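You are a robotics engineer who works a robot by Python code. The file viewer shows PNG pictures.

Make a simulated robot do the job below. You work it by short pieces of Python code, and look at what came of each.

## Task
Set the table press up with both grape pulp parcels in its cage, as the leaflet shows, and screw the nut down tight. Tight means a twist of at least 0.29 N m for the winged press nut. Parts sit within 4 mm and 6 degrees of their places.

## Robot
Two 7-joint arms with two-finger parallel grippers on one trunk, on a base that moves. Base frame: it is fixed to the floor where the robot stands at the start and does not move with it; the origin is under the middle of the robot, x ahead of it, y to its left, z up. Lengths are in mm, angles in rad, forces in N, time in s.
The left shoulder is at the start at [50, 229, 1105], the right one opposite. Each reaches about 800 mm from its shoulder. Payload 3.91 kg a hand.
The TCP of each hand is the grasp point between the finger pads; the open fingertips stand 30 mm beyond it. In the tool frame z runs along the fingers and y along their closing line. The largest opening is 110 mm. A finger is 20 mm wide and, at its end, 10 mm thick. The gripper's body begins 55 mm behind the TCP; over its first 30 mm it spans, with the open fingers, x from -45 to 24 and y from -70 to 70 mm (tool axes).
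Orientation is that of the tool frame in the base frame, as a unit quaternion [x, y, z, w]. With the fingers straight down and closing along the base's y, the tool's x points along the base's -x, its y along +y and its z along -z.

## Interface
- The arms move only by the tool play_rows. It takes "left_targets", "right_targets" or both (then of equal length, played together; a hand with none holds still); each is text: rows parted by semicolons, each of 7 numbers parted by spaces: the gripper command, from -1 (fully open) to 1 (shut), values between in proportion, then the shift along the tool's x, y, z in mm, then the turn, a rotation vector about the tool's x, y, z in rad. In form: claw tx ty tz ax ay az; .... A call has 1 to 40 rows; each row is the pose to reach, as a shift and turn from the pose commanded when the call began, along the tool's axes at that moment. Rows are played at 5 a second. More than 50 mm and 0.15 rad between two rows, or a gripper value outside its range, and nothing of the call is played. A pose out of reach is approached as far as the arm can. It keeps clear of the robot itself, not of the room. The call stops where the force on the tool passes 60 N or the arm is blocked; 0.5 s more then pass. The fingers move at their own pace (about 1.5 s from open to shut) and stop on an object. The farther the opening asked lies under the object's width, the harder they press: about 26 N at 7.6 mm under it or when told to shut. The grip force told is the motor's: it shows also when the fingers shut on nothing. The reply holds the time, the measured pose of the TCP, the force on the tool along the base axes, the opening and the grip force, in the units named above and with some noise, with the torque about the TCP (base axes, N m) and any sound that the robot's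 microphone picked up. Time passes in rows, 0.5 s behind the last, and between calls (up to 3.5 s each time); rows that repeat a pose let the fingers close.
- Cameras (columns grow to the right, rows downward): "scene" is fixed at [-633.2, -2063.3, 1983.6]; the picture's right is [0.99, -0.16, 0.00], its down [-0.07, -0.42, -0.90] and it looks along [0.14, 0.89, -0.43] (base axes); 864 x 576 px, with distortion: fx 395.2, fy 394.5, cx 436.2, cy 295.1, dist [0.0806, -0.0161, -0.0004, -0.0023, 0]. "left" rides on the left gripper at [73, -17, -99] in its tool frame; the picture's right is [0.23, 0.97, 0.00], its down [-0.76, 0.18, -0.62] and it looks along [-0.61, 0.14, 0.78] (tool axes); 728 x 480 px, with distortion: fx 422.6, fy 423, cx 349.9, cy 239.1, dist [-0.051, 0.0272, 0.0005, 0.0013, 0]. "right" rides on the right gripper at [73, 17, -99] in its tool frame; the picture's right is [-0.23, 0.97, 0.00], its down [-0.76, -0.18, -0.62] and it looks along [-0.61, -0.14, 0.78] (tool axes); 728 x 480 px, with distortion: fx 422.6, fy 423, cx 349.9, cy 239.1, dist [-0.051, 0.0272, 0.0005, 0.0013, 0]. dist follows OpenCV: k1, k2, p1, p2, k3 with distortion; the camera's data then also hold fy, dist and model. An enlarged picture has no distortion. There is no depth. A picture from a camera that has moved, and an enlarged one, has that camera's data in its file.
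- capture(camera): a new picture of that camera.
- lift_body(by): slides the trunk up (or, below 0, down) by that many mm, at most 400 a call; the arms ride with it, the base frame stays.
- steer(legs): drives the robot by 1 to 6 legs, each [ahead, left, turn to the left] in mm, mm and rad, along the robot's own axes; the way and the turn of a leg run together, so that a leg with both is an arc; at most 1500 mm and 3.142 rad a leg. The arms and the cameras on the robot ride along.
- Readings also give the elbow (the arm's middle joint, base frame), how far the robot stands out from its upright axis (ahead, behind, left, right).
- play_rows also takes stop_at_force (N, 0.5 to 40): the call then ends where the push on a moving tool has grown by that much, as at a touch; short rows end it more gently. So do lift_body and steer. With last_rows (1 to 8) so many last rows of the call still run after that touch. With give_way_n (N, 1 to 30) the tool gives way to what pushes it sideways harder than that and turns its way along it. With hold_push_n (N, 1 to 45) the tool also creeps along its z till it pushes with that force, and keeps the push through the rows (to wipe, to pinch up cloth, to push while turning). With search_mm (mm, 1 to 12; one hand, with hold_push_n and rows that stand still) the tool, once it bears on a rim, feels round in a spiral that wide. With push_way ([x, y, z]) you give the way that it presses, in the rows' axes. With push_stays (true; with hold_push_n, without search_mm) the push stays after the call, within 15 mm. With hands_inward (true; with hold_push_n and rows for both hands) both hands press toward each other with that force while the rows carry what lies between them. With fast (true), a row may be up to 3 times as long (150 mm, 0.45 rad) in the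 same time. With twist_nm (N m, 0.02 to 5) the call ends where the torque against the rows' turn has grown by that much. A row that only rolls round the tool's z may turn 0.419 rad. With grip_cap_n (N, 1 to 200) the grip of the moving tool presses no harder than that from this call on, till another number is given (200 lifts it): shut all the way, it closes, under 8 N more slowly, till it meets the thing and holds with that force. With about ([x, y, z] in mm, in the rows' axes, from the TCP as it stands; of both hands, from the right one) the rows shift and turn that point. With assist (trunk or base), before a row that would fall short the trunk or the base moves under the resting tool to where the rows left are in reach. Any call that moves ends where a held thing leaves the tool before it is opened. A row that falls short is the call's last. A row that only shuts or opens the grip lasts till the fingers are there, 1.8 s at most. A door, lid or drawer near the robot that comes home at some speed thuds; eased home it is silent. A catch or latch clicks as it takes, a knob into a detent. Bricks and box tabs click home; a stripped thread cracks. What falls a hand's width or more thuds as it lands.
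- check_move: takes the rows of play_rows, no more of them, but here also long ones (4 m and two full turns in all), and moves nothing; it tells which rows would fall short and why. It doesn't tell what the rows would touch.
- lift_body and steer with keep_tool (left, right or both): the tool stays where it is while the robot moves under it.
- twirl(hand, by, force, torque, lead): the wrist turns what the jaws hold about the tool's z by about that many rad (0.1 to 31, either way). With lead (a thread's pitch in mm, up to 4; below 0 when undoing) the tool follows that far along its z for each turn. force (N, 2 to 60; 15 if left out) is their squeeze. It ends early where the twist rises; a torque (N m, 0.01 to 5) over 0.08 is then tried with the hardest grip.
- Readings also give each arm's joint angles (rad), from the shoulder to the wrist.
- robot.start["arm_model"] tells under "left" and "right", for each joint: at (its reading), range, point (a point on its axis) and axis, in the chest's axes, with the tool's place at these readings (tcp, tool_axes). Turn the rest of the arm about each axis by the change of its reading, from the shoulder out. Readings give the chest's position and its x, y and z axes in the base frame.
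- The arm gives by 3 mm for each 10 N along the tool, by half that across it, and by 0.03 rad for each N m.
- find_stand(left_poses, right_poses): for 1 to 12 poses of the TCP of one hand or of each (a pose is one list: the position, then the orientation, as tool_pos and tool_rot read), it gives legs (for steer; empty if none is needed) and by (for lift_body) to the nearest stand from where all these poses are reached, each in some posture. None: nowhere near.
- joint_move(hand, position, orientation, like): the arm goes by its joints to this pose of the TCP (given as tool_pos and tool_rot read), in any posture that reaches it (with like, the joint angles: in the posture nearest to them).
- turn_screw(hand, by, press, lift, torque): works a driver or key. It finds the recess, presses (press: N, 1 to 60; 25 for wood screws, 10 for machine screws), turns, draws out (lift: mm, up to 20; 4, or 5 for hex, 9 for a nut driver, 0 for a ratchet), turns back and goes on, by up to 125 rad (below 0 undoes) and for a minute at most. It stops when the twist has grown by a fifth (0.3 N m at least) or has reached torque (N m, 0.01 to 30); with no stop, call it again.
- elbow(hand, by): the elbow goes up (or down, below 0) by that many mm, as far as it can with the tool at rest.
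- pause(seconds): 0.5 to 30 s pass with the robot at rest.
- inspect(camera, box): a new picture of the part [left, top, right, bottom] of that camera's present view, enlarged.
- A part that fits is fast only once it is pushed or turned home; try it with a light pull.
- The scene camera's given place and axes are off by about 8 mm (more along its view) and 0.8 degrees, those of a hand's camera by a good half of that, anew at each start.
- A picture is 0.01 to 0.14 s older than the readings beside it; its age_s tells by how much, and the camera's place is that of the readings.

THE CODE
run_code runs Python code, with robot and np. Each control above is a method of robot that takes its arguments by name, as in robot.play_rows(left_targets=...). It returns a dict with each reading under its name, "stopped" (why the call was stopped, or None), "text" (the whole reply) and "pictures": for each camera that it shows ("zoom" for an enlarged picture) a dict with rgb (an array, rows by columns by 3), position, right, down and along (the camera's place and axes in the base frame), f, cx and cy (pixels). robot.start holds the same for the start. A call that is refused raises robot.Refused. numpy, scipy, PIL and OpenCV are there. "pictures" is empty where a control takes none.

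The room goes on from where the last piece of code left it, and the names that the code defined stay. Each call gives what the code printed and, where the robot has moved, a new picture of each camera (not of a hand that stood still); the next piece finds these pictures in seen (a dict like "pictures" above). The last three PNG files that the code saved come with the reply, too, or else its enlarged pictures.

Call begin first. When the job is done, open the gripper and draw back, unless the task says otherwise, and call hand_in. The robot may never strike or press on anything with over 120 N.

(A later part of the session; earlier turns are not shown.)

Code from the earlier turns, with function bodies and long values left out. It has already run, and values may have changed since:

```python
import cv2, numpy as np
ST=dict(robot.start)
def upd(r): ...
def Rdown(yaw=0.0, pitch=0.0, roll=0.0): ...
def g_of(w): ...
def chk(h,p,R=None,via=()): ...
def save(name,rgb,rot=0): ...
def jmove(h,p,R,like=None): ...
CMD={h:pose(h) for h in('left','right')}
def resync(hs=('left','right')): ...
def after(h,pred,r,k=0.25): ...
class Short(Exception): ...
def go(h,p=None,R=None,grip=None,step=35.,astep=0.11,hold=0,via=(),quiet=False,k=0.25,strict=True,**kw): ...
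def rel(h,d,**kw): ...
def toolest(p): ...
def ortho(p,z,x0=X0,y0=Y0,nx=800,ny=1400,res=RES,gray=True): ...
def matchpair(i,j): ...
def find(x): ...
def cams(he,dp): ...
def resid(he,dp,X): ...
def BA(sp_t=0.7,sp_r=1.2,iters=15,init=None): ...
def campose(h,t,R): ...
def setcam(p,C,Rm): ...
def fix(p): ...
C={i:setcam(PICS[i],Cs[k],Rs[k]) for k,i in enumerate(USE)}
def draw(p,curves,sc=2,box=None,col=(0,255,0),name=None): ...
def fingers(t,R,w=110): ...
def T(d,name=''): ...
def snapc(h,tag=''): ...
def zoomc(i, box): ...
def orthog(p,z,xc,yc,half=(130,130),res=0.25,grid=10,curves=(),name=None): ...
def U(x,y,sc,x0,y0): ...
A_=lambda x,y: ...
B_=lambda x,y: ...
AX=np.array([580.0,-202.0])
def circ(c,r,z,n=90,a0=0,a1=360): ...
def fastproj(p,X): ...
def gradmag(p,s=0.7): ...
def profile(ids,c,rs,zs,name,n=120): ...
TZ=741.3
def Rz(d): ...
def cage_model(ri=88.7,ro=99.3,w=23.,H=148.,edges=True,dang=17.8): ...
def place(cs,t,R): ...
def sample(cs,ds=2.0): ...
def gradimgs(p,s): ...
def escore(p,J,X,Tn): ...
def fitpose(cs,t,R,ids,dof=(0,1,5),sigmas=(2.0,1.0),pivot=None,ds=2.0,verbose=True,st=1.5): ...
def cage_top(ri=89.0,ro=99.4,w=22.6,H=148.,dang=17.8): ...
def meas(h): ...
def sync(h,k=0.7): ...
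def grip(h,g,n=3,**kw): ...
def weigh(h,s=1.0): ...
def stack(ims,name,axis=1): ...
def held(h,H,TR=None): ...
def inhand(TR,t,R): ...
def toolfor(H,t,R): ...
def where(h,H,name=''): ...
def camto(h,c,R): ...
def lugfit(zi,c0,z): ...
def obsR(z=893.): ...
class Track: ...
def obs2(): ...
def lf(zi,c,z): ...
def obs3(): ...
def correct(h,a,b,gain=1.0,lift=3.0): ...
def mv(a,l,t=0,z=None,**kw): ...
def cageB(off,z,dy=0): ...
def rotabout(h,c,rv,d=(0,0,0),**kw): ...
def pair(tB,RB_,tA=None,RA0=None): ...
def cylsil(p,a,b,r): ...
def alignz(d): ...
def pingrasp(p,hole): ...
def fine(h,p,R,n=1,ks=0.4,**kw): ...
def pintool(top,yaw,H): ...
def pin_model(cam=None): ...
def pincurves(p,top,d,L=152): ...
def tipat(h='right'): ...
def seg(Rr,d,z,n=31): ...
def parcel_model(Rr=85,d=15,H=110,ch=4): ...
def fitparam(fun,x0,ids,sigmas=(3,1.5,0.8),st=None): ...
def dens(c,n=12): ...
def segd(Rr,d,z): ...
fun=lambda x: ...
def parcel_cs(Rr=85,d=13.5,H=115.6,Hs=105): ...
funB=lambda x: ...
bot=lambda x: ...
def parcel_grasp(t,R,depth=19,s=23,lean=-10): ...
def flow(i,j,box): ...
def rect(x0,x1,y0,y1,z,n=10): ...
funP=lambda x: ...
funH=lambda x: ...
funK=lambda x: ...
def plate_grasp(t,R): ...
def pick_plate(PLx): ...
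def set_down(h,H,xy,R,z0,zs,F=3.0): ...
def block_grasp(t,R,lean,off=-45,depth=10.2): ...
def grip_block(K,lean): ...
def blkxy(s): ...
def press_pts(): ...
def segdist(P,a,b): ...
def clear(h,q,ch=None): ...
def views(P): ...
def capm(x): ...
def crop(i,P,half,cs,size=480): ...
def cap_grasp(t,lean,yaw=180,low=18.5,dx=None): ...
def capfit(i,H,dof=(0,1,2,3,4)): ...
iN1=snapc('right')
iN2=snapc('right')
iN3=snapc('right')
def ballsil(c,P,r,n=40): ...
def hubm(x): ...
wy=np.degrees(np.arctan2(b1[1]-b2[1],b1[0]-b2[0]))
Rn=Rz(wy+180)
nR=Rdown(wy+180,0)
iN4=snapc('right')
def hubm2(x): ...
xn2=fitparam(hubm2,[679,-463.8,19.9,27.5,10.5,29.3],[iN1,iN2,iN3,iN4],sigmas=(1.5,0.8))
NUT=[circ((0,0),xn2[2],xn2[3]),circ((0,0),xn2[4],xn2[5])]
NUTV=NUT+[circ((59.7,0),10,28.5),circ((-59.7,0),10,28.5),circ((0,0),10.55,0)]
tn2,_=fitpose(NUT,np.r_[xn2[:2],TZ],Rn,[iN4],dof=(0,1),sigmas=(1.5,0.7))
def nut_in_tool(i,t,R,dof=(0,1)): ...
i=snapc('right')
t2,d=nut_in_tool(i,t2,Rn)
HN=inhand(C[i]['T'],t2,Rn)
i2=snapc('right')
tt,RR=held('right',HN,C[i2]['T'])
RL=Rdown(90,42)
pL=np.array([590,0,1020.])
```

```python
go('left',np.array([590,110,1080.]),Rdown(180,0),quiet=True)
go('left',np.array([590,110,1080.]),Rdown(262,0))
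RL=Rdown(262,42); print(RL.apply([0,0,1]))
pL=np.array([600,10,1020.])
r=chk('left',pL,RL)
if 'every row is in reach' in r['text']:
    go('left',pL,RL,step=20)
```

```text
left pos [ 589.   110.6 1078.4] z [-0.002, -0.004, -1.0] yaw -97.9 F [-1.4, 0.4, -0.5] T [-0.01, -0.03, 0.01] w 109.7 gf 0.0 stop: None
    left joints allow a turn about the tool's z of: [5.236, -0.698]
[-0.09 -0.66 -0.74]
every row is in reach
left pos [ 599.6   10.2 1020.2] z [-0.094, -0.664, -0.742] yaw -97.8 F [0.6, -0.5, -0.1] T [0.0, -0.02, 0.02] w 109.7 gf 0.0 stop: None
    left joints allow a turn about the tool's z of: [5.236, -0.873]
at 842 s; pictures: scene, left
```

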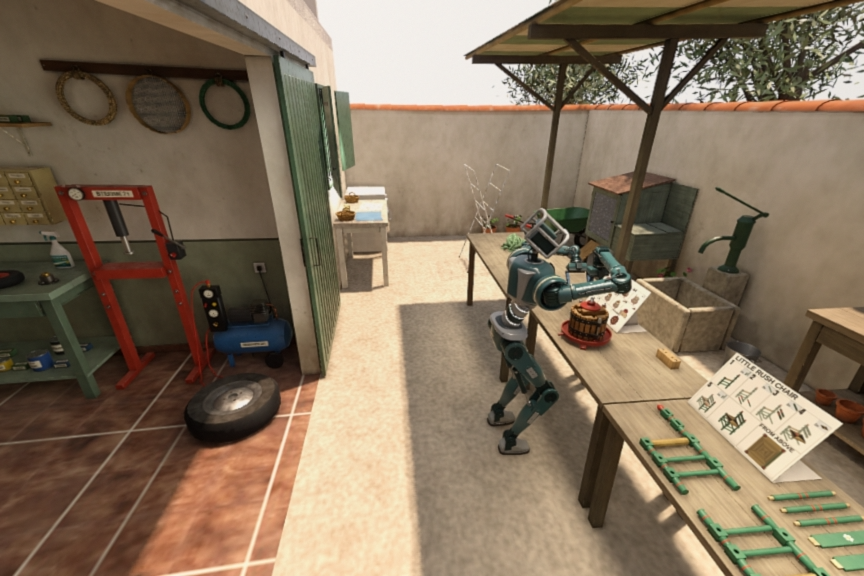

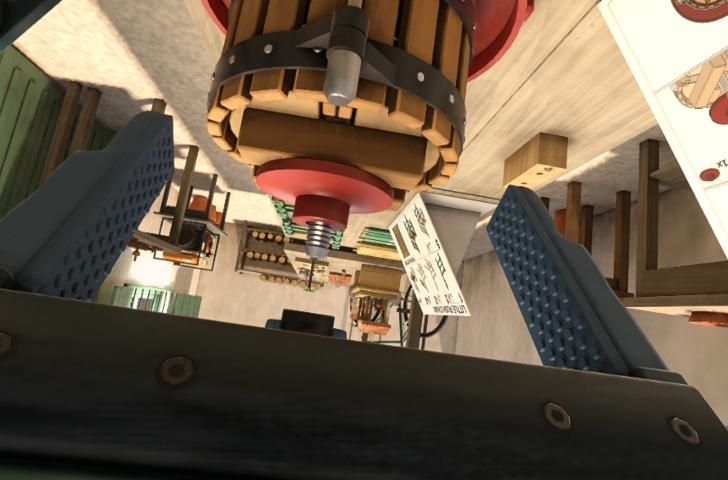

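```python
def nutpose(z,yaw):
    # tool pose so that the held nut is upright on the axis, bottom at z
    return toolfor(HN,np.r_[AX,z],Rz(yaw))
y0=wy+180+135
tp,tR=nutpose(1045,y0); go('right',tp,tR)
print(ST['right_joint angles'])
tp,tR=nutpose(1010,y0); fine('right',tp,tR,step=5,stop_at_force=3)
where('right',HN,'nut')
iR=snapc('right'); iL=snapc('left'); iz=zoomc(iL,[250,190,390,310])
t_,R_=held('right',HN,C[iR]['T'])
cs=place([circ((0,0),20,1.5),circ((0,0),20,26.5)],t_,R_)+[circ(AX,7,1003.3),circ(AX,10,996),circ(AX,22,978)]
save('b.png',np.hstack([np.array(draw(C[iz],cs,1))[::-1,::-1],C[iz]['rgb'][::-1,::-1]]))
```

```text
right pos [ 579.4 -201.5 1083.5] z [-0.012, -0.002, -1.0] yaw 41.5 F [0.2, 0.3, -3.6] T [0.01, -0.01, -0.03] w 37.7 gf 26.4 stop: None
    right joints allow a turn about the tool's z of: [6.109, -0.524]
[1.813, 0.361, -1.415, 1.766, -1.288, 1.761, -2.416]
right at [ 581.  -202.2 1047.9] err [ 1.2 -0.2 -0.2] rot err deg [-0.1   0.16 -0.3 ] F [-0.3, 0.0, -3.7] w 37.7 None
nut part at [ 581.1 -202.2 1009.8] rpy [ 0.04  0.19 41.09]
at 849 s; pictures: scene, right, b.png
```

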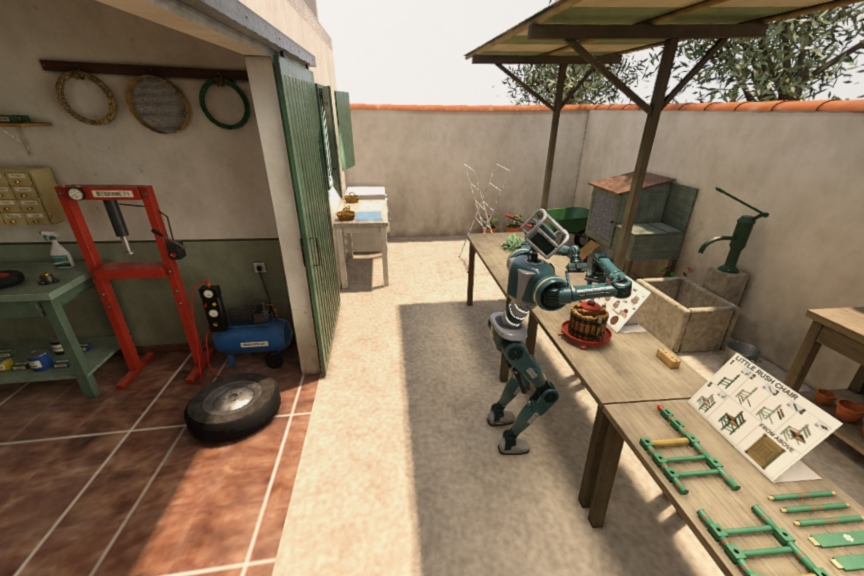

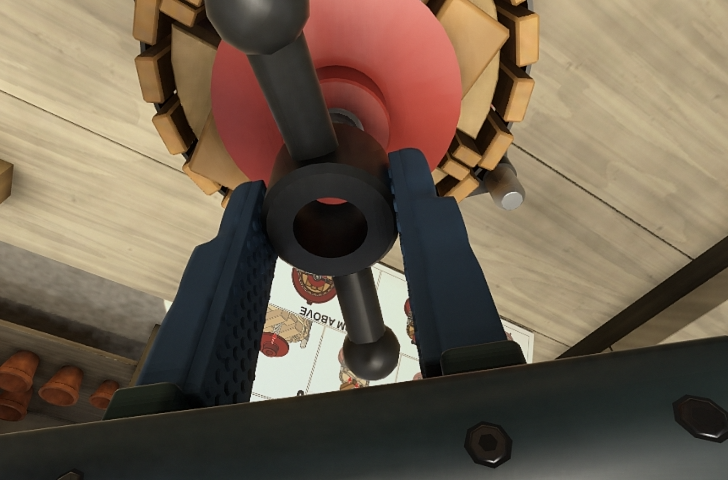

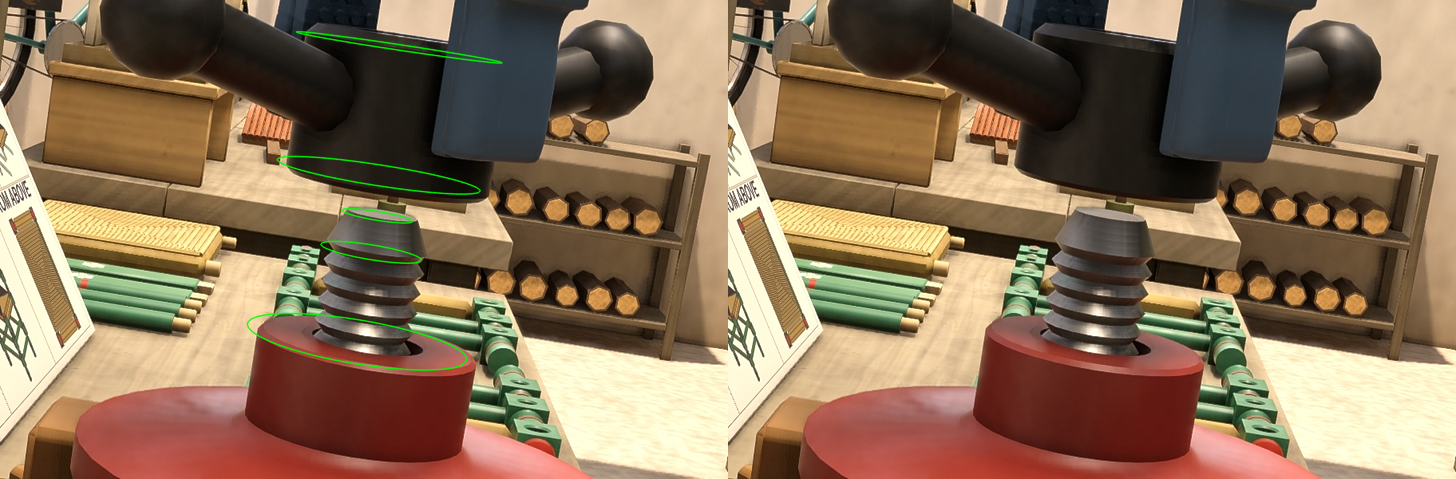

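```python
rel('right',[0.3,0,-20],step=1.0,k=0.0,stop_at_force=3.5)
where('right',HN,'nut'); weigh('right')
def side(name='b.png',box=(240,180,400,300)):
    iL=snapc('left'); iz=zoomc(iL,list(box))
    return iz,C[iz]['rgb'][::-1,::-1].copy()
iz,im=side(); save('b.png',im)
```

```text
right pos [ 580.5 -202.8 1032. ] z [-0.007, -0.003, -1.0] yaw 41.3 F [-0.8, -0.5, -3.1] T [-0.12, -0.03, -0.06] w 37.7 gf 26.0 stop: stopped in row 19 (right hand): the force on the tool changed by as much as was asked; the commanded pose now lies on the row's line, as far along as the tool got
    right joints allow a turn about the tool's z of: [6.109, -0.524] | stopped in row 19 (right hand): the force on the tool changed by as much as was asked; the commanded pose now lies on the row's line, as far along as the tool got
nut part at [ 580.5 -201.8  994. ] rpy [-0.12  0.16 41.22]
right mean F [-0.58, 1.02, -2.77] T [-0.29, -0.07, -0.01]
at 854 s; pictures: scene, right, b.png
```

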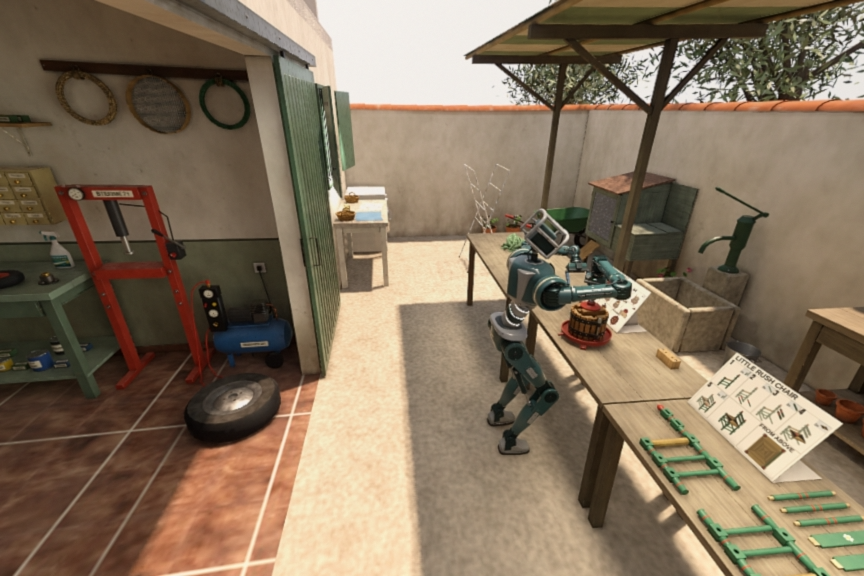

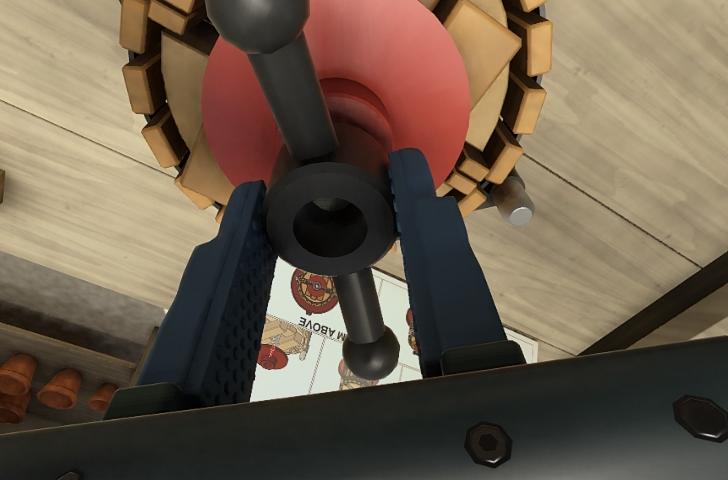

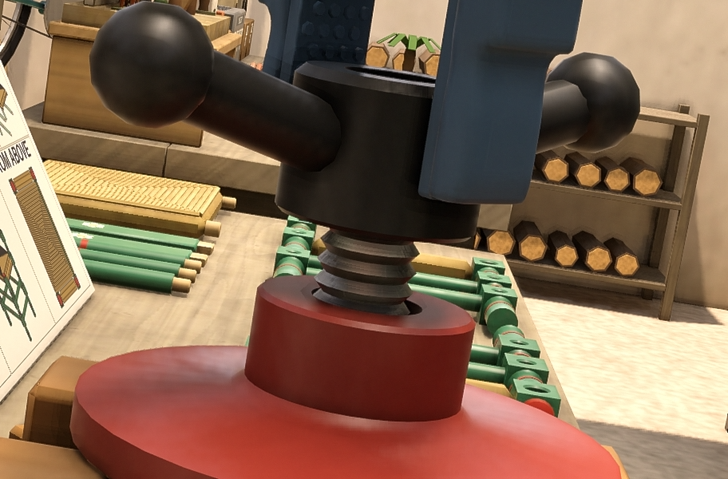

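```python
from scipy.spatial.transform import Rotation as Rot
def rows_txt(rows): return '; '.join(' '.join('%.5f'%v for v in r) for r in rows)
def ft(s=0.8,show=True):
    r=robot.pause(seconds=s); upd(r)
    F=np.array(r['right_mean force']) if 'right_mean force' in r else np.array(r['right_ft_force'])
    Tq=np.array(r['right_torque'])
    if show: print('   F',np.round(F,2),'T',np.round(Tq,3),'pos',r['right_tool_pos'],'w',r['right_grip_width'],'q7',r['right_joint angles'][6])
    return F,Tq,r
F,Tq,r=ft(); print(r['text'])
def ease(Fz=0.0,g=1.0,gain=0.8,show=True):
    # shift and tilt the held hand the way it is pushed; Fz = wanted vertical force on the tool
    F,Tq,r=ft(0.6,False)
    R0=Rot.from_quat(r['right_tool_rot'])
    d=np.array([0.15*F[0],0.15*F[1],0.3*(F[2]-Fz)])*gain
    rv=np.array([Tq[0],Tq[1],0])*0.03*gain
    d=np.clip(d,-2,2); rv=np.clip(rv,-0.02,0.02)
    row=[g,*R0.inv().apply(d),*R0.inv().apply(rv)]
    r=robot.play_rows(right_targets=rows_txt([row,row])); upd(r)
    return ft(0.6,show)
ease(0.0); ease(0.0)
```

```text
F [-0.25  1.03 -2.87] T [-0.23  0.17 -0.02] pos [580.5, -202.8, 1032.0] w 37.7 q7 -2.402
t: 855.3
left_tool_pos: [599.4, 9.4, 1020.1]
left_tool_rot: [0.702, 0.615, -0.271, 0.235]
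left_ft_force: [-0.4, -0.7, 0.3]
left_mean force: [0.13, -0.4, -0.02]
left_torque: [-0.03, 0.0, -0.01]
left_grip_width: 109.7
left_finger_force: 0.0
left_joint angles: [1.541, 1.133, -1.45, 1.911, -0.948, 1.234, 2.142]
left_elbow: [389.1, 333.9, 1132.5]
right_tool_pos: [580.5, -202.8, 1032.0]
right_tool_rot: [-0.353, 0.936, 0.0, -0.004]
right_ft_force: [-0.1, 0.4, -2.8]
right_mean force: [-0.25, 1.03, -2.87]
right_torque: [-0.23, 0.17, -0.02]
right_grip_width: 37.7
right_finger_force: 26.0
right_joint angles: [1.747, 0.38, -1.489, 1.827, -1.367, 1.676, -2.402]
right_elbow: [529.6, -496.3, 1186.3]
trunk travel left (down, up): [-355.0, 148.0]
robot x, y, heading: [187.7, -169.7, -0.005]
stands out: [486.0, 295.0, 566.0, 380.0]
chest position: [190.0, -169.9, 1135.0]
chest axes: [[1.0, -0.0027, -0.0002], [0.0027, 1.0, -0.0002], [0.0002, 0.0002, 1.0]]
   F [-0.5   0.28 -0.04] T [-0.06 -0.04 -0.02] pos [580.5, -202.8, 1032.0] w 37.7 q7 -2.402
   F [ 0.36 -0.07  0.35] T [0.02 0.01 0.03] pos [580.5, -202.8, 1032.0] w 37.7 q7 -2.402
at 859 s; pictures: scene
```

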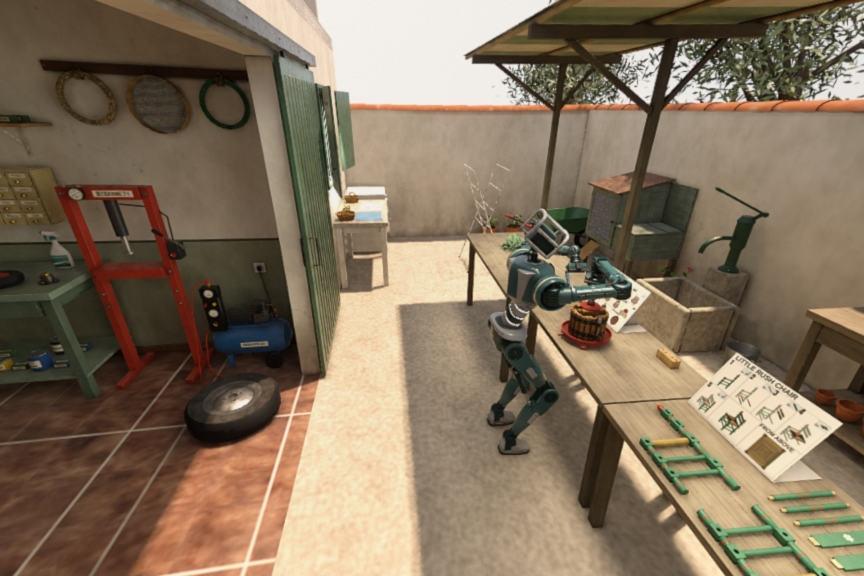

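```python
OFF=np.array([-0.27,-0.19,24.0])   # nut middle in the tool frame
def turn(ang,lead=4.0,astep=0.1,twist=0.15,g=1.0,dz=0.0,off=None,show=True,**kw):
    off=OFF if off is None else off
    R0=Rot.from_quat(ST['right_tool_rot']); y0_=R0.apply([1,0,0])
    n=int(np.ceil(abs(ang)/astep)); assert n<=39
    a=R0.inv().apply([0,0,-1.0]); rows=[]
    for k in range(1,n+1):
        th=ang*k/n; Q=Rot.from_rotvec(a*th)
        d=off-Q.apply(off)+a*(lead*th/(2*np.pi)+dz*min(1,k/3))
        rows.append([g,*d,*(a*th)])
    rows.append(rows[-1])
    if twist: kw['twist_nm']=twist
    r=robot.play_rows(right_targets=rows_txt(rows),**kw); upd(r)
    y1=Rot.from_quat(r['right_tool_rot']).apply([1,0,0])
    da=-np.arctan2(np.cross(y0_,y1)[2],y0_@y1)
    if abs(ang)>2.5 and da*np.sign(ang)<-0.5: da+=2*np.pi*np.sign(ang)
    extra=[l for l in r['text'].split('\n') if ('sound' in l.lower() or 'heard' in l.lower() or 'twist' in l.lower() or 'click' in l.lower() or 'crack' in l.lower())]
    if show: print('turned %.1f deg'%np.degrees(da),'pos',r['right_tool_pos'],'F',r['right_ft_force'],'T',r['right_torque'],'q7',r['right_joint angles'][6],r['stopped'],extra)
    return da,r
TOT=0
da,r=turn(np.pi/2,astep=0.07,dz=0.6); TOT+=da
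ft()
iz,im=side(); save('b.png',im)
```

```text
turned 89.6 deg pos [578.4, -202.1, 1031.8] F [-2.5, 0.2, -0.4] T [0.03, 0.01, 0.03] q7 -0.855 None []
   F [-2.8   0.58 -0.55] T [ 0.01 -0.02  0.02] pos [578.4, -202.0, 1031.8] w 37.7 q7 -0.855
at 864 s; pictures: scene, right, b.png
```

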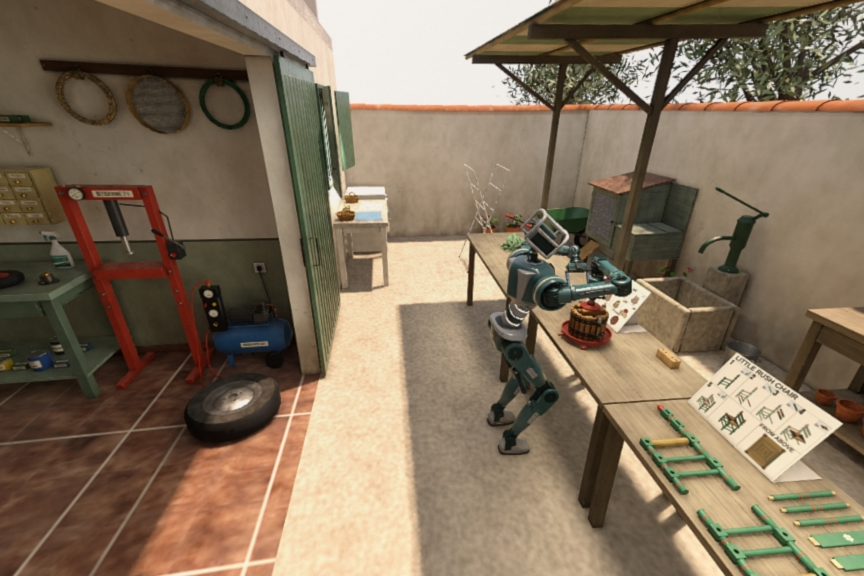

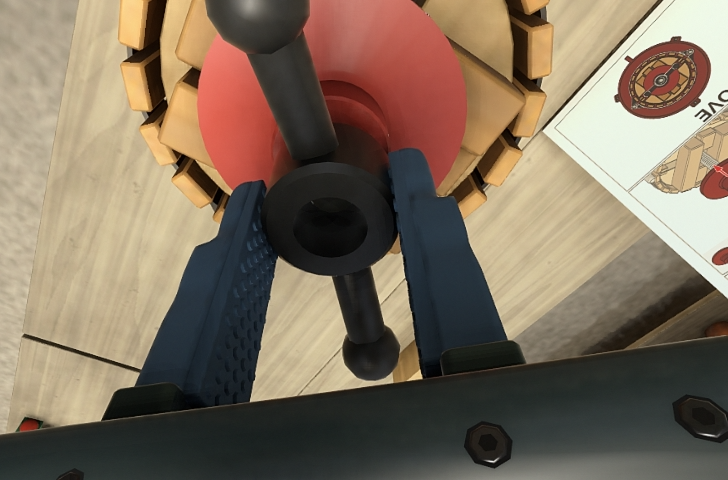

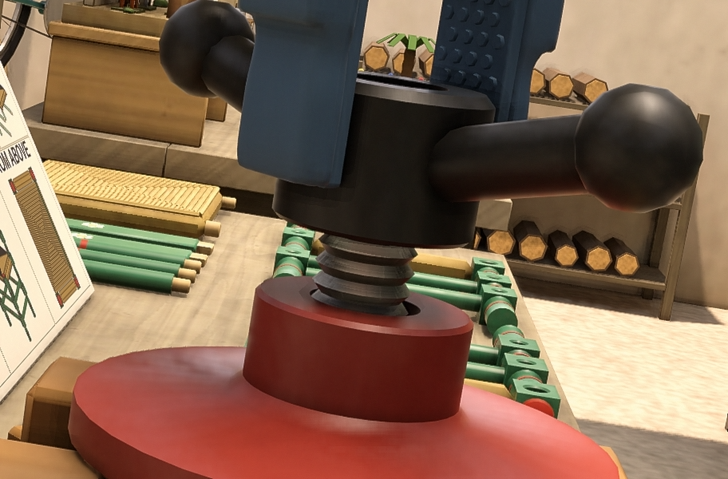

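```python
for k_ in range(2):
    ease(0.5)
    da,r=turn(np.pi/2,astep=0.08); TOT+=da
    if r['stopped']: break
ease(0.0)
z0=ST['right_tool_pos'][2]
# light pull: 2 mm up is about 6 N against a held nut
row=[1,0,0,-2.0,0,0,0]
upd(robot.play_rows(right_targets=rows_txt([[1,0,0,-1.0,0,0,0],row,row]))); ft()
ease(0.0,gain=1.0)
print(np.degrees(TOT))
iz,im=side(); save('b.png',im)
```

```text
F [-0.46  0.19 -3.27] T [0.03 0.03 0.03] pos [578.4, -202.1, 1031.8] w 37.7 q7 -0.853
turned 90.1 deg pos [579.8, -202.9, 1029.3] F [-1.5, 3.1, 1.6] T [-0.05, -0.04, 0.05] q7 0.693 None []
   F [-1.9   2.53  2.09] T [-0.07 -0.05  0.06] pos [579.8, -202.9, 1029.3] w 37.7 q7 0.695
turned 90.1 deg pos [579.6, -202.1, 1028.5] F [3.4, 2.4, -1.1] T [-0.05, 0.03, 0.03] q7 2.208 None []
   F [ 2.86 -0.34  0.19] T [-0.01  0.1  -0.02] pos [579.6, -202.1, 1028.5] w 37.7 q7 2.21
   F [ 2.74  0.08 -2.06] T [-0.04 -0.02 -0.05] pos [579.6, -202.1, 1028.5] w 37.7 q7 2.21
   F [ 2.81 -0.14 -2.28] T [ 0.01 -0.04 -0.06] pos [579.6, -202.1, 1028.5] w 37.7 q7 2.21
269.83119425197
at 881 s; pictures: scene, right, b.png
```

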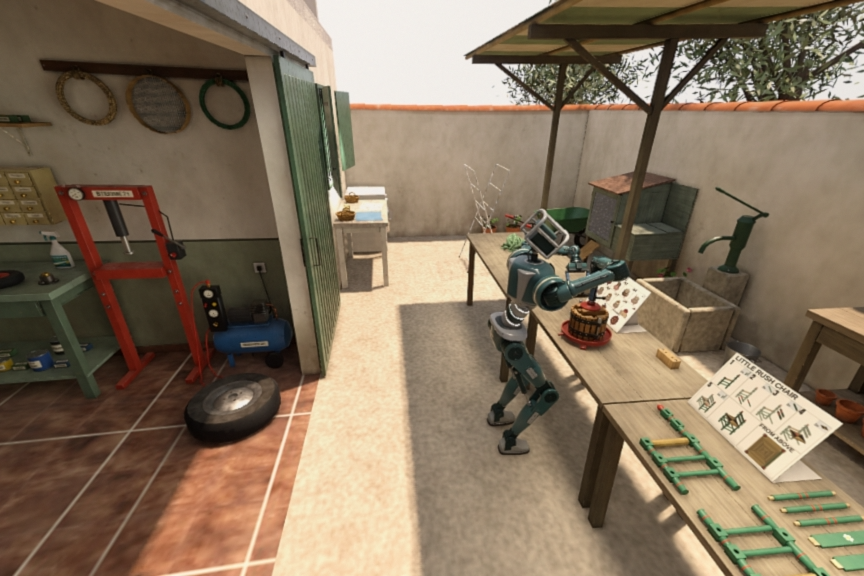

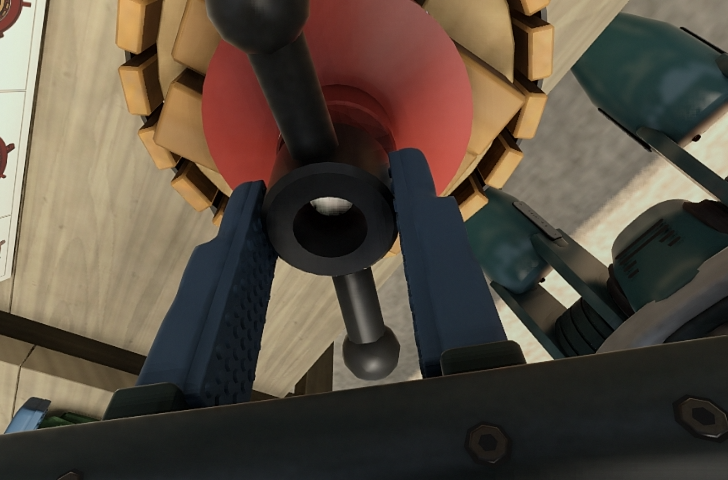

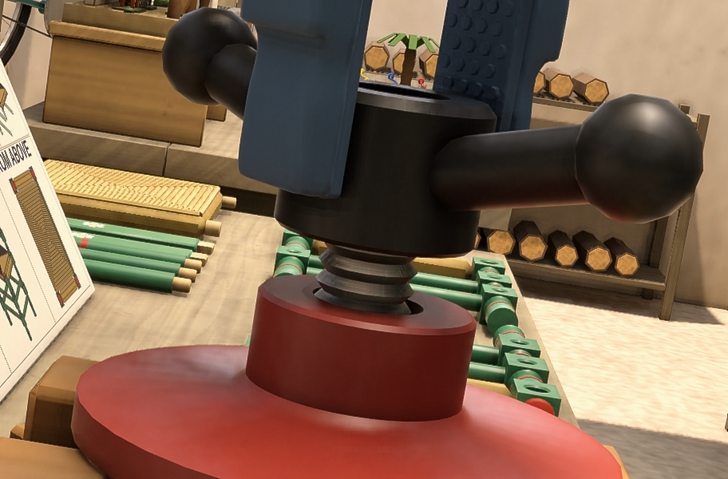

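```python
def tyaw():
    x=Rot.from_quat(ST['right_tool_rot']).apply([1,0,0]); return (np.degrees(np.arctan2(-x[1],-x[0]))-60)%360+60
def nutz(): return 994.0-4.0*TOT/(2*np.pi)
def regrip(back=180,grab=36.5):
    global OFF
    ya=tyaw(); resync(('right',))
    grip('right',g_of(54),3,quiet=True)
    zt=nutz()+grab
    go('right',np.r_[AX,zt+38],Rdown(ya,0),step=8,quiet=True,stop_at_force=5)
    assert not ST['stopped'], ST['stopped']
    for f in (0.5,1.0): go('right',np.r_[AX,zt+38],Rdown(ya+back*f,0),astep=0.14,quiet=True)
    go('right',np.r_[AX,zt+18],Rdown(ya+back,0),step=5,quiet=True,stop_at_force=4)
    assert not ST['stopped'], ST['stopped']
    go('right',np.r_[AX,zt],Rdown(ya+back,0),step=4,quiet=True,stop_at_force=4)
    assert not ST['stopped'], ST['stopped']
    t2=np.r_[AX,nutz()]
    for k_ in range(4):
        i=snapc('right'); t2,d=nut_in_tool(i,t2,Rz(ya+back)); 
        if abs(d[0])<0.9 and abs(d[1])<0.9: break
        rel('right',CMD['right'][1].apply([0.8*d[0],0.8*d[1],0]),k=0.0,hold=1,quiet=True)
    grip('right',g_of(44),2,quiet=True); grip('right',1.0,3,quiet=True)
    i=snapc('right'); t2,d=nut_in_tool(i,t2,Rz(ya+back))
    OFF=np.array([d[0],d[1]*0.5,d[2]])
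    print('regrip yaw %.1f'%tyaw(),'nut at',np.round(t2,1),'in tool',np.round(d,2),'w',ST['right_grip_width'],'q7',ST['right_joint angles'][6])
    return i,t2
print(tyaw(),nutz())
i,t2=regrip()
ease(0.0)
stack([draw(C[i],place(NUTV,t2,Rz(tyaw())),2,(180,0,500,400))],'a.png')
iz,im=side(); save('b.png',im)
```

```text
131.2259535595552 991.0018756194225
right pos [ 579.6 -202.1 1028.5] z [0.006, -0.007, -1.0] yaw 131.2 F [0.3, 0.3, 0.9] T [0.02, -0.02, 0.0] w 53.8 gf 0.1 stop: None
    right joints allow a turn about the tool's z of: [1.396, -5.236]
right pos [ 580.8 -202.  1026.4] z [-0.005, 0.002, -1.0] yaw -48.7 F [0.2, 0.0, -0.1] T [-0.01, -0.03, 0.03] w 43.7 gf 0.1 stop: None
    right joints allow a turn about the tool's z of: [4.538, -2.094]
right pos [ 580.4 -202.2 1026.3] z [-0.005, 0.002, -1.0] yaw -48.7 F [0.5, -0.3, -0.5] T [0.0, -0.02, 0.0] w 38.2 gf 26.7 stop: None
    right joints allow a turn about the tool's z of: [4.538, -2.094]
regrip yaw 311.3 nut at [ 580.3 -201.7  991. ] in tool [ 0.58  0.02 21.02] w 38.2 q7 -0.838
   F [ 0.18 -0.19  0.4 ] T [ 0.02 -0.02  0.  ] pos [580.4, -202.2, 1026.3] w 38.2 q7 -0.838
at 896 s; pictures: scene, right, a.png, b.png
```

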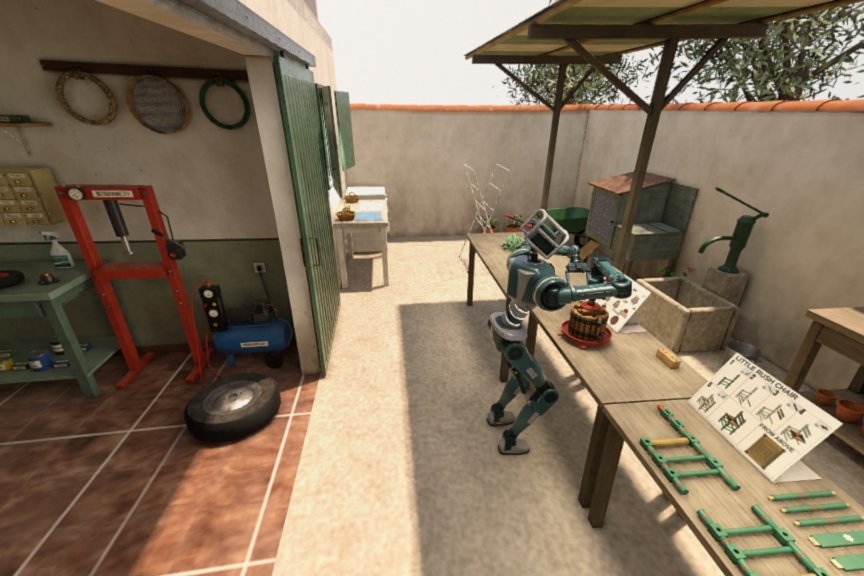

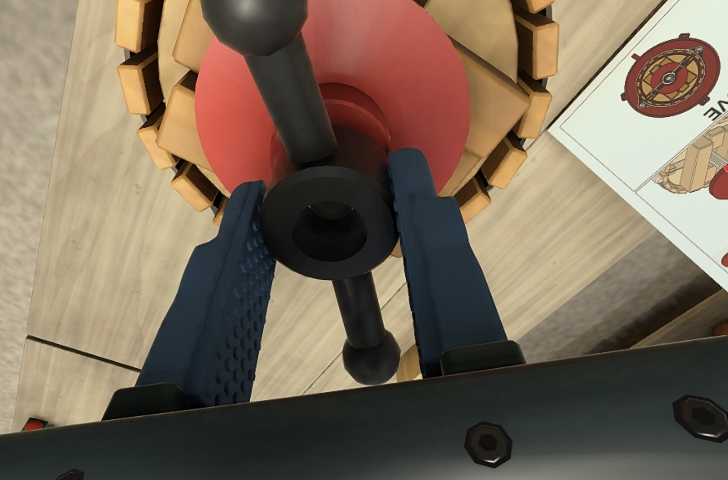

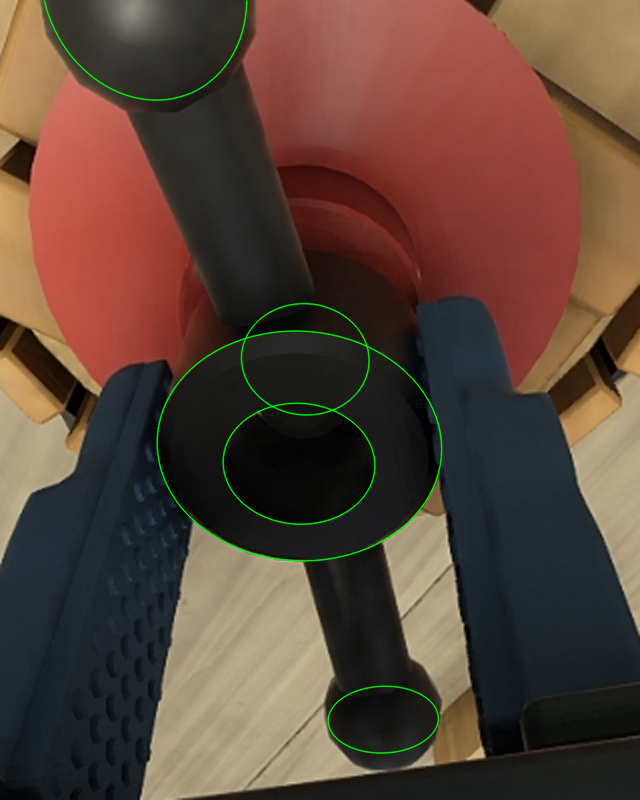

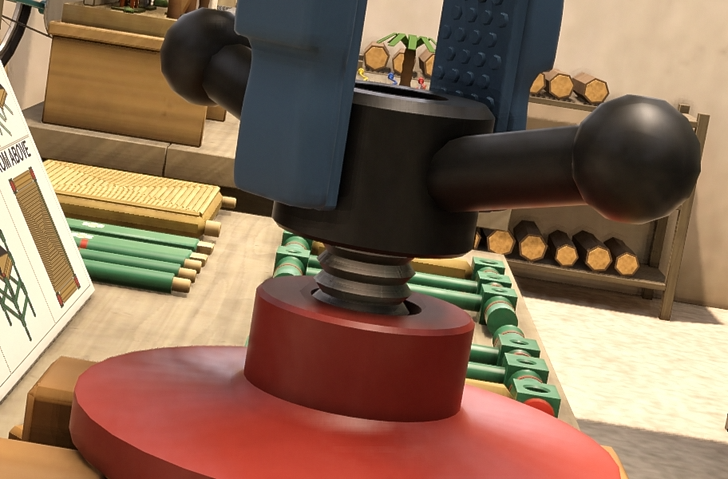

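```python
ims=[]
for s_,ang in enumerate((140,180,180,180)):
    if s_: 
        regrip(grab=37.5); ease(0.0,show=False)
    stop=False
    for part in range(2):
        da,r=turn(np.radians(ang/2),astep=0.09); TOT+=da
        if r['stopped']: stop=True; break
        if part==0: ease(0.0,show=False)
    print('total',np.degrees(TOT),'nut z',nutz())
    if stop: break
iz,im=side(); save('b.png',im)
```

```text
turned 70.0 deg pos [580.3, -202.3, 1027.0] F [-0.2, -0.6, 0.6] T [0.02, -0.07, 0.07] q7 0.37 None []
turned 70.2 deg pos [580.6, -202.4, 1026.7] F [0.8, -2.5, 0.5] T [0.04, -0.06, 0.03] q7 1.578 None []
total 409.98854088181304 nut z 989.4445717679798
right pos [ 580.2 -201.7 1025.5] z [0.006, -0.0, -1.0] yaw 171.4 F [0.2, -0.1, -0.6] T [0.03, -0.02, -0.02] w 53.8 gf 0.0 stop: None
    right joints allow a turn about the tool's z of: [2.094, -4.538]
right pos [ 580.5 -201.5 1025.3] z [0.002, 0.004, -1.0] yaw -8.9 F [-0.1, 0.0, -0.2] T [-0.03, 0.02, 0.03] w 44.0 gf 0.0 stop: None
    right joints allow a turn about the tool's z of: [5.236, -1.396]
right pos [ 580.5 -201.3 1025.3] z [0.002, 0.004, -1.0] yaw -8.9 F [0.1, -0.1, -0.2] T [0.07, 0.03, -0.03] w 38.2 gf 26.2 stop: None
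    right joints allow a turn about the tool's z of: [5.236, -1.396]
regrip yaw 351.1 nut at [ 580.3 -201.5  989.4] in tool [ 0.13 -0.03 22.33] w 38.2 q7 -1.511
turned 89.8 deg pos [580.4, -201.2, 1025.0] F [2.8, 3.3, 0.2] T [0.31, -0.05, 0.02] q7 0.045 None []
turned 90.0 deg pos [580.6, -202.5, 1024.3] F [2.7, 0.6, -0.1] T [0.02, -0.02, 0.04] q7 1.595 None []
total 589.7794916906109 nut z 987.446894536771
right pos [ 578.9 -202.5 1025.6] z [-0.0, -0.002, -1.0] yaw 170.9 F [-0.4, 0.4, 1.0] T [0.01, 0.0, -0.02] w 53.7 gf 0.0 stop: None
    right joints allow a turn about the tool's z of: [2.094, -4.538]
right pos [ 578.2 -202.3 1023.6] z [0.002, 0.004, -1.0] yaw -9.1 F [0.3, -0.5, -0.8] T [0.03, 0.02, -0.01] w 44.0 gf 0.0 stop: None
    right joints allow a turn about the tool's z of: [5.236, -1.396]
right pos [ 578.6 -202.1 1024.7] z [0.002, 0.004, -1.0] yaw -9.1 F [0.3, 2.8, 0.0] T [0.03, 0.03, 0.02] w 38.0 gf 25.7 stop: None
    right joints allow a turn about the tool's z of: [5.236, -1.396]
regrip yaw 350.9 nut at [ 580.2 -202.3  987.4] in tool [-1.06 -0.33 23.21] w 38.0 q7 -1.504
turned 90.0 deg pos [579.2, -202.5, 1023.5] F [-3.7, -3.3, 0.3] T [0.12, -0.09, 0.05] q7 0.049 None []
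turned 89.6 deg pos [581.4, -202.2, 1021.1] F [-2.4, 2.8, -0.2] T [-0.04, -0.05, 0.05] q7 1.588 None []
total 769.4361934425169 nut z 985.4507089617498
right pos [ 581.6 -203.9 1023.1] z [-0.004, -0.004, -1.0] yaw 171.2 F [0.1, 0.5, 1.1] T [0.03, -0.01, 0.0] w 53.9 gf 0.0 stop: None
    right joints allow a turn about the tool's z of: [2.094, -4.538]
right pos [ 580.7 -203.1 1023.7] z [0.004, -0.004, -1.0] yaw -8.7 F [-0.3, 0.7, -1.2] T [0.0, 0.01, 0.03] w 43.7 gf 0.0 stop: None
    right joints allow a turn about the tool's z of: [5.236, -1.396]
right pos [ 581.4 -202.  1023.2] z [0.004, -0.002, -1.0] yaw -8.7 F [0.1, 0.4, 0.1] T [0.01, 0.0, 0.02] w 38.0 gf 25.8 stop: None
    right joints allow a turn about the tool's z of: [5.236, -1.396]
regrip yaw 351.3 nut at [ 580.7 -202.2  985.5] in tool [ 0.42 -0.06 23.64] w 38.0 q7 -1.515
turned 90.4 deg pos [579.2, -202.7, 1022.4] F [0.5, 0.4, 0.4] T [-0.03, -0.03, 0.03] q7 0.045 None []
turned 89.6 deg pos [579.3, -202.6, 1022.3] F [0.4, 2.9, 0.2] T [-0.03, 0.03, 0.04] q7 1.593 None []
total 949.4350973834341 nut z 983.4507211401841
at 979 s; pictures: scene, right, b.png
```

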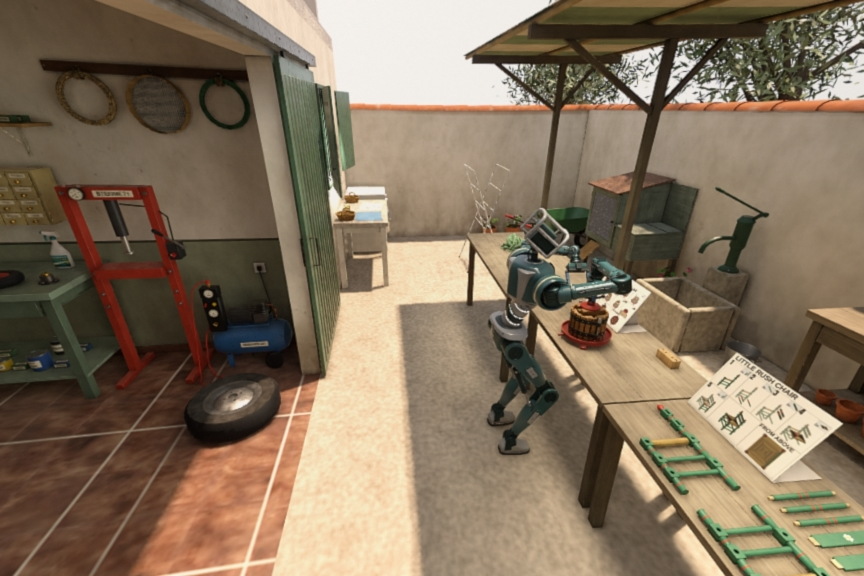

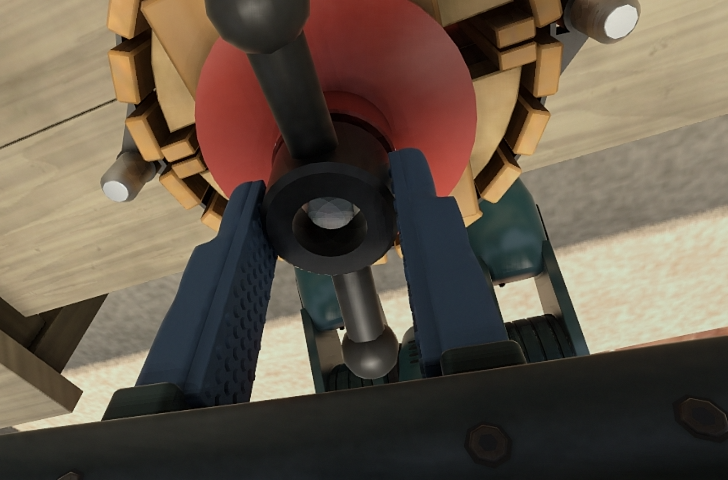

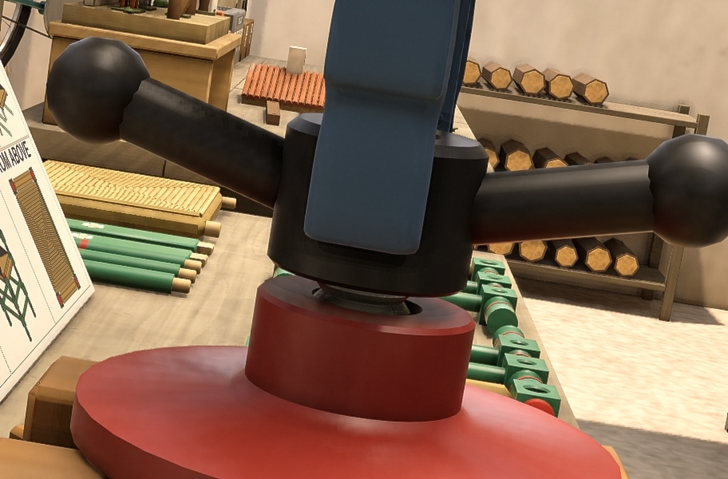

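```python
for s_,(ang,ast) in enumerate(((180,0.07),(180,0.042))):
    regrip(grab=37.5); ease(0.0,show=False)
    stop=False
    for part in range(2):
        da,r=turn(np.radians(ang/2),astep=ast,twist=0.12); TOT+=da
        if r['stopped']: stop=True; break
        if part==0: ease(0.0,show=False)
    print('total',np.degrees(TOT),'nut z',nutz())
    if stop: break
iz,im=side(); save('b.png',im)
```

```text
right pos [ 579.5 -204.3 1022.4] z [-0.003, 0.008, -1.0] yaw 171.2 F [1.4, -0.7, -0.9] T [-0.04, 0.01, -0.01] w 53.9 gf 0.2 stop: None
    right joints allow a turn about the tool's z of: [2.094, -4.538]
right pos [ 578.7 -202.3 1019.4] z [0.002, -0.002, -1.0] yaw -8.6 F [-0.2, -0.1, 0.6] T [0.03, 0.01, 0.03] w 44.2 gf 0.1 stop: None
    right joints allow a turn about the tool's z of: [5.236, -1.396]
right pos [ 578.8 -201.8 1019.4] z [0.002, -0.0, -1.0] yaw -8.6 F [0.1, 0.5, -0.3] T [0.05, 0.02, 0.02] w 38.0 gf 26.1 stop: None
    right joints allow a turn about the tool's z of: [5.236, -1.396]
regrip yaw 351.4 nut at [ 579.1 -202.   983.5] in tool [-0.09  0.01 21.98] w 38.0 q7 -1.515
turned 90.4 deg pos [579.1, -201.5, 1018.5] F [3.6, 2.4, 0.4] T [-0.04, 0.04, 0.06] q7 0.051 None []
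turned 89.7 deg pos [579.5, -202.7, 1018.7] F [3.8, -2.3, 1.0] T [0.21, -0.18, 0.07] q7 1.59 None []
total 1129.5490814731832 nut z 981.449454650298
right pos [ 579.  -202.3 1017.6] z [-0.002, 0.0, -1.0] yaw 171.3 F [-0.7, -0.1, -0.1] T [0.0, 0.03, -0.01] w 53.7 gf 0.1 stop: None
    right joints allow a turn about the tool's z of: [2.094, -4.538]
right pos [ 578.9 -202.9 1019.7] z [-0.002, -0.002, -1.0] yaw -8.9 F [-0.3, 0.3, 0.3] T [0.0, 0.02, 0.0] w 43.9 gf 0.1 stop: None
    right joints allow a turn about the tool's z of: [5.236, -1.396]
right pos [ 578.9 -202.8 1019.7] z [-0.002, -0.002, -1.0] yaw -8.9 F [0.6, -0.3, 0.4] T [0.02, 0.01, 0.02] w 37.7 gf 26.2 stop: None
    right joints allow a turn about the tool's z of: [5.236, -1.396]
regrip yaw 351.1 nut at [ 580.8 -202.7  981.4] in tool [-0.76 -0.31 24.2 ] w 37.7 q7 -1.511
turned 89.7 deg pos [580.8, -200.5, 1018.4] F [-2.8, -2.8, -0.8] T [0.09, -0.1, 0.05] q7 0.037 None []
turned 90.0 deg pos [580.3, -203.1, 1017.0] F [-1.9, 3.7, -0.8] T [-0.03, 0.0, 0.05] q7 1.592 None []
total 1309.206074711958 nut z 979.4532658365338
at 1039 s; pictures: scene, right, b.png
```

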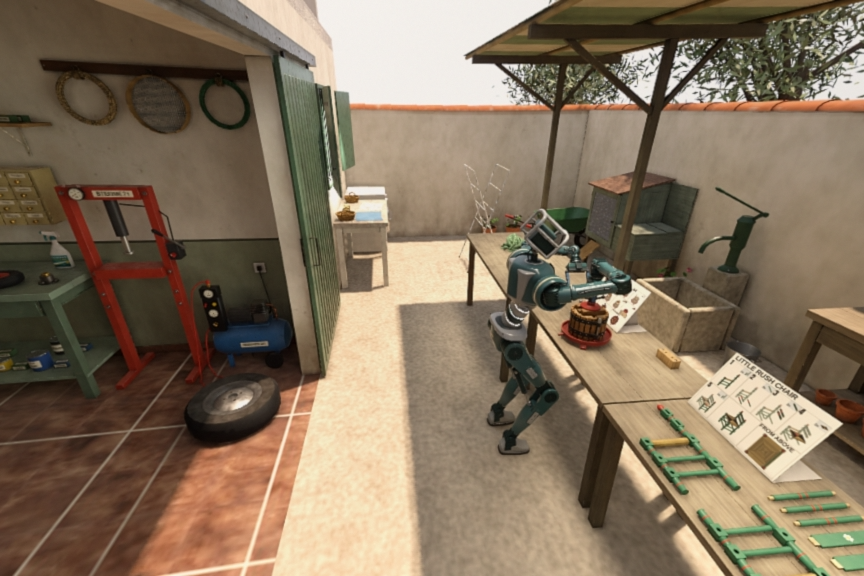

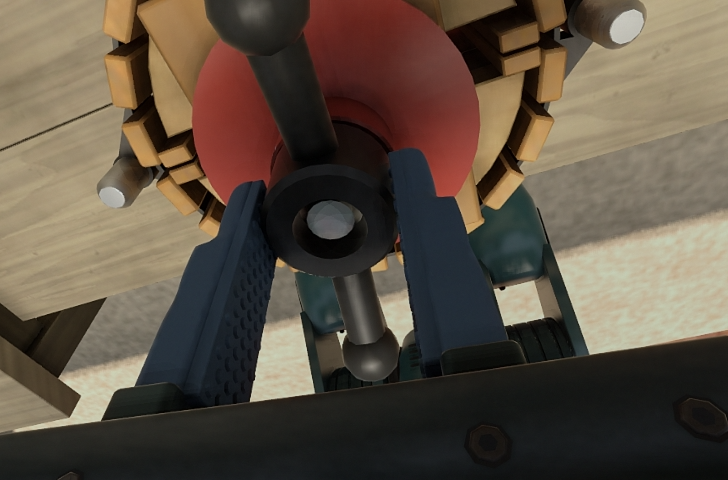

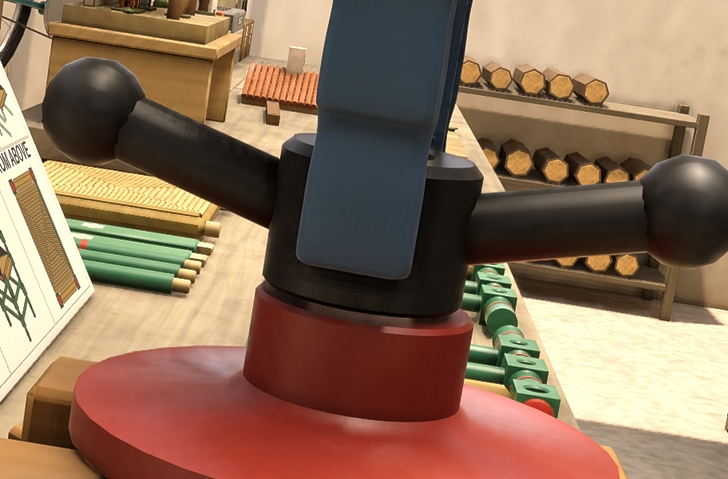

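```python
def tz(n=4):
    v=[]
    for _ in range(n):
        r=robot.pause(seconds=0.5); upd(r); v.append(r['right_torque'])
    return np.mean(v,0)
regrip(grab=37.5); ease(0.0)
LOG=[]
for part in range(6):
    da,r=turn(np.radians(30),astep=0.015,twist=0.10); TOT+=da
    m=tz(3); LOG.append((np.degrees(TOT),m[2])); print('   total %.1f'%np.degrees(TOT),'mean T',np.round(m,3))
    if r['stopped'] or m[2]>0.11: break
    if part%2: ease(0.0,show=False)
print(r['text'][:900] if r['stopped'] else '')
iz,im=side(); save('b.png',im)
```

```text
right pos [ 580.3 -203.  1017. ] z [0.004, 0.002, -1.0] yaw 171.3 F [0.8, -1.1, 0.1] T [-0.01, 0.0, -0.01] w 54.1 gf 0.0 stop: None
    right joints allow a turn about the tool's z of: [2.094, -4.538]
right pos [ 579.3 -202.2 1018.1] z [0.0, 0.004, -1.0] yaw -8.6 F [0.1, 0.1, 0.1] T [-0.01, -0.01, 0.0] w 44.0 gf 0.1 stop: None
    right joints allow a turn about the tool's z of: [5.236, -1.396]
right pos [ 579.3 -201.9 1018.1] z [0.0, 0.004, -1.0] yaw -8.6 F [0.5, -0.1, -0.8] T [0.01, 0.04, 0.01] w 38.1 gf 25.7 stop: None
    right joints allow a turn about the tool's z of: [5.236, -1.396]
regrip yaw 351.4 nut at [ 580.  -202.   979.5] in tool [-0.46 -0.27 23.75] w 38.1 q7 -1.518
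   F [-0.66 -3.02  0.54] T [ 0.02 -0.01  0.  ] pos [579.3, -201.9, 1018.1] w 38.1 q7 -1.518
turned 29.9 deg pos [579.3, -201.9, 1017.8] F [-3.0, -0.3, 0.3] T [0.01, 0.0, 0.03] q7 -1.0 None []
   total 1339.1 mean T [ 0.01 -0.06  0.05]
turned 30.1 deg pos [580.1, -203.2, 1017.8] F [-2.8, -3.2, 1.9] T [0.01, -0.03, 0.03] q7 -0.475 None []
   total 1369.3 mean T [ 0.03 -0.01  0.05]
turned 29.9 deg pos [580.1, -203.2, 1017.5] F [-2.2, -0.7, 0.6] T [0.01, 0.0, 0.1] q7 0.044 None []
   total 1399.2 mean T [0.01 0.01 0.04]
turned 29.8 deg pos [579.5, -202.2, 1014.9] F [-2.5, 0.8, 1.1] T [0.02, -0.05, 0.06] q7 0.562 None []
   total 1429.0 mean T [ 0.   -0.04  0.04]
turned 16.4 deg pos [579.5, -202.2, 1014.8] F [0.0, 0.4, 0.0] T [0.04, 0.03, 0.05] q7 0.848 stopped in row 20 (right hand): the torque grew by the amount asked; the commanded pose is now the measured one []
   total 1445.4 mean T [ 0.02  0.01 -0.02]
t: 1099.2
left_tool_pos: [597.3, 9.3, 1020.0]
left_tool_rot: [0.702, 0.615, -0.27, 0.235]
left_ft_force: [-0.3, 0.1, 0.0]
left_torque: [-0.03, 0.01, -0.04]
left_grip_width: 109.7
left_finger_force: 0.1
left_joint angles: [1.541, 1.133, -1.45, 1.911, -0.948, 1.232, 2.142]
left_elbow: [391.3, 330.8, 1131.7]
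right_tool_pos: [579.5, -202.2, 1014.8]
right_tool_rot: [0.954, 0.3, 0.0, 0.002]
right_ft_force: [0.0, 0.4, 0.0]
right_torque: [0.04, 0.03, 0.05]
right_grip_width: 38.1
right_finger_force: 26.1
right_joint angles: [1.792, 0.387, -1.592, 1.85, -1.358, 1.578, 0.848]
right_elbow: [525.3, -498.7, 1199.1]
right joints allow a turn about the tool's z of: [2.793, -3.84]
trunk travel left (down, up): [-355.0, 148.0]
robot x, y, heading: [187.8, -169.7, -0.005]
stands out: [486.0, 295.0, 566.0, 380.0]
chest position: [189.6, -169.3, 1136.2]
chest axes: [[1.0, -0.0028, 0.0001], [0.0028, 1.0, 0.0]
at 1101 s; pictures: scene, right, b.png
```

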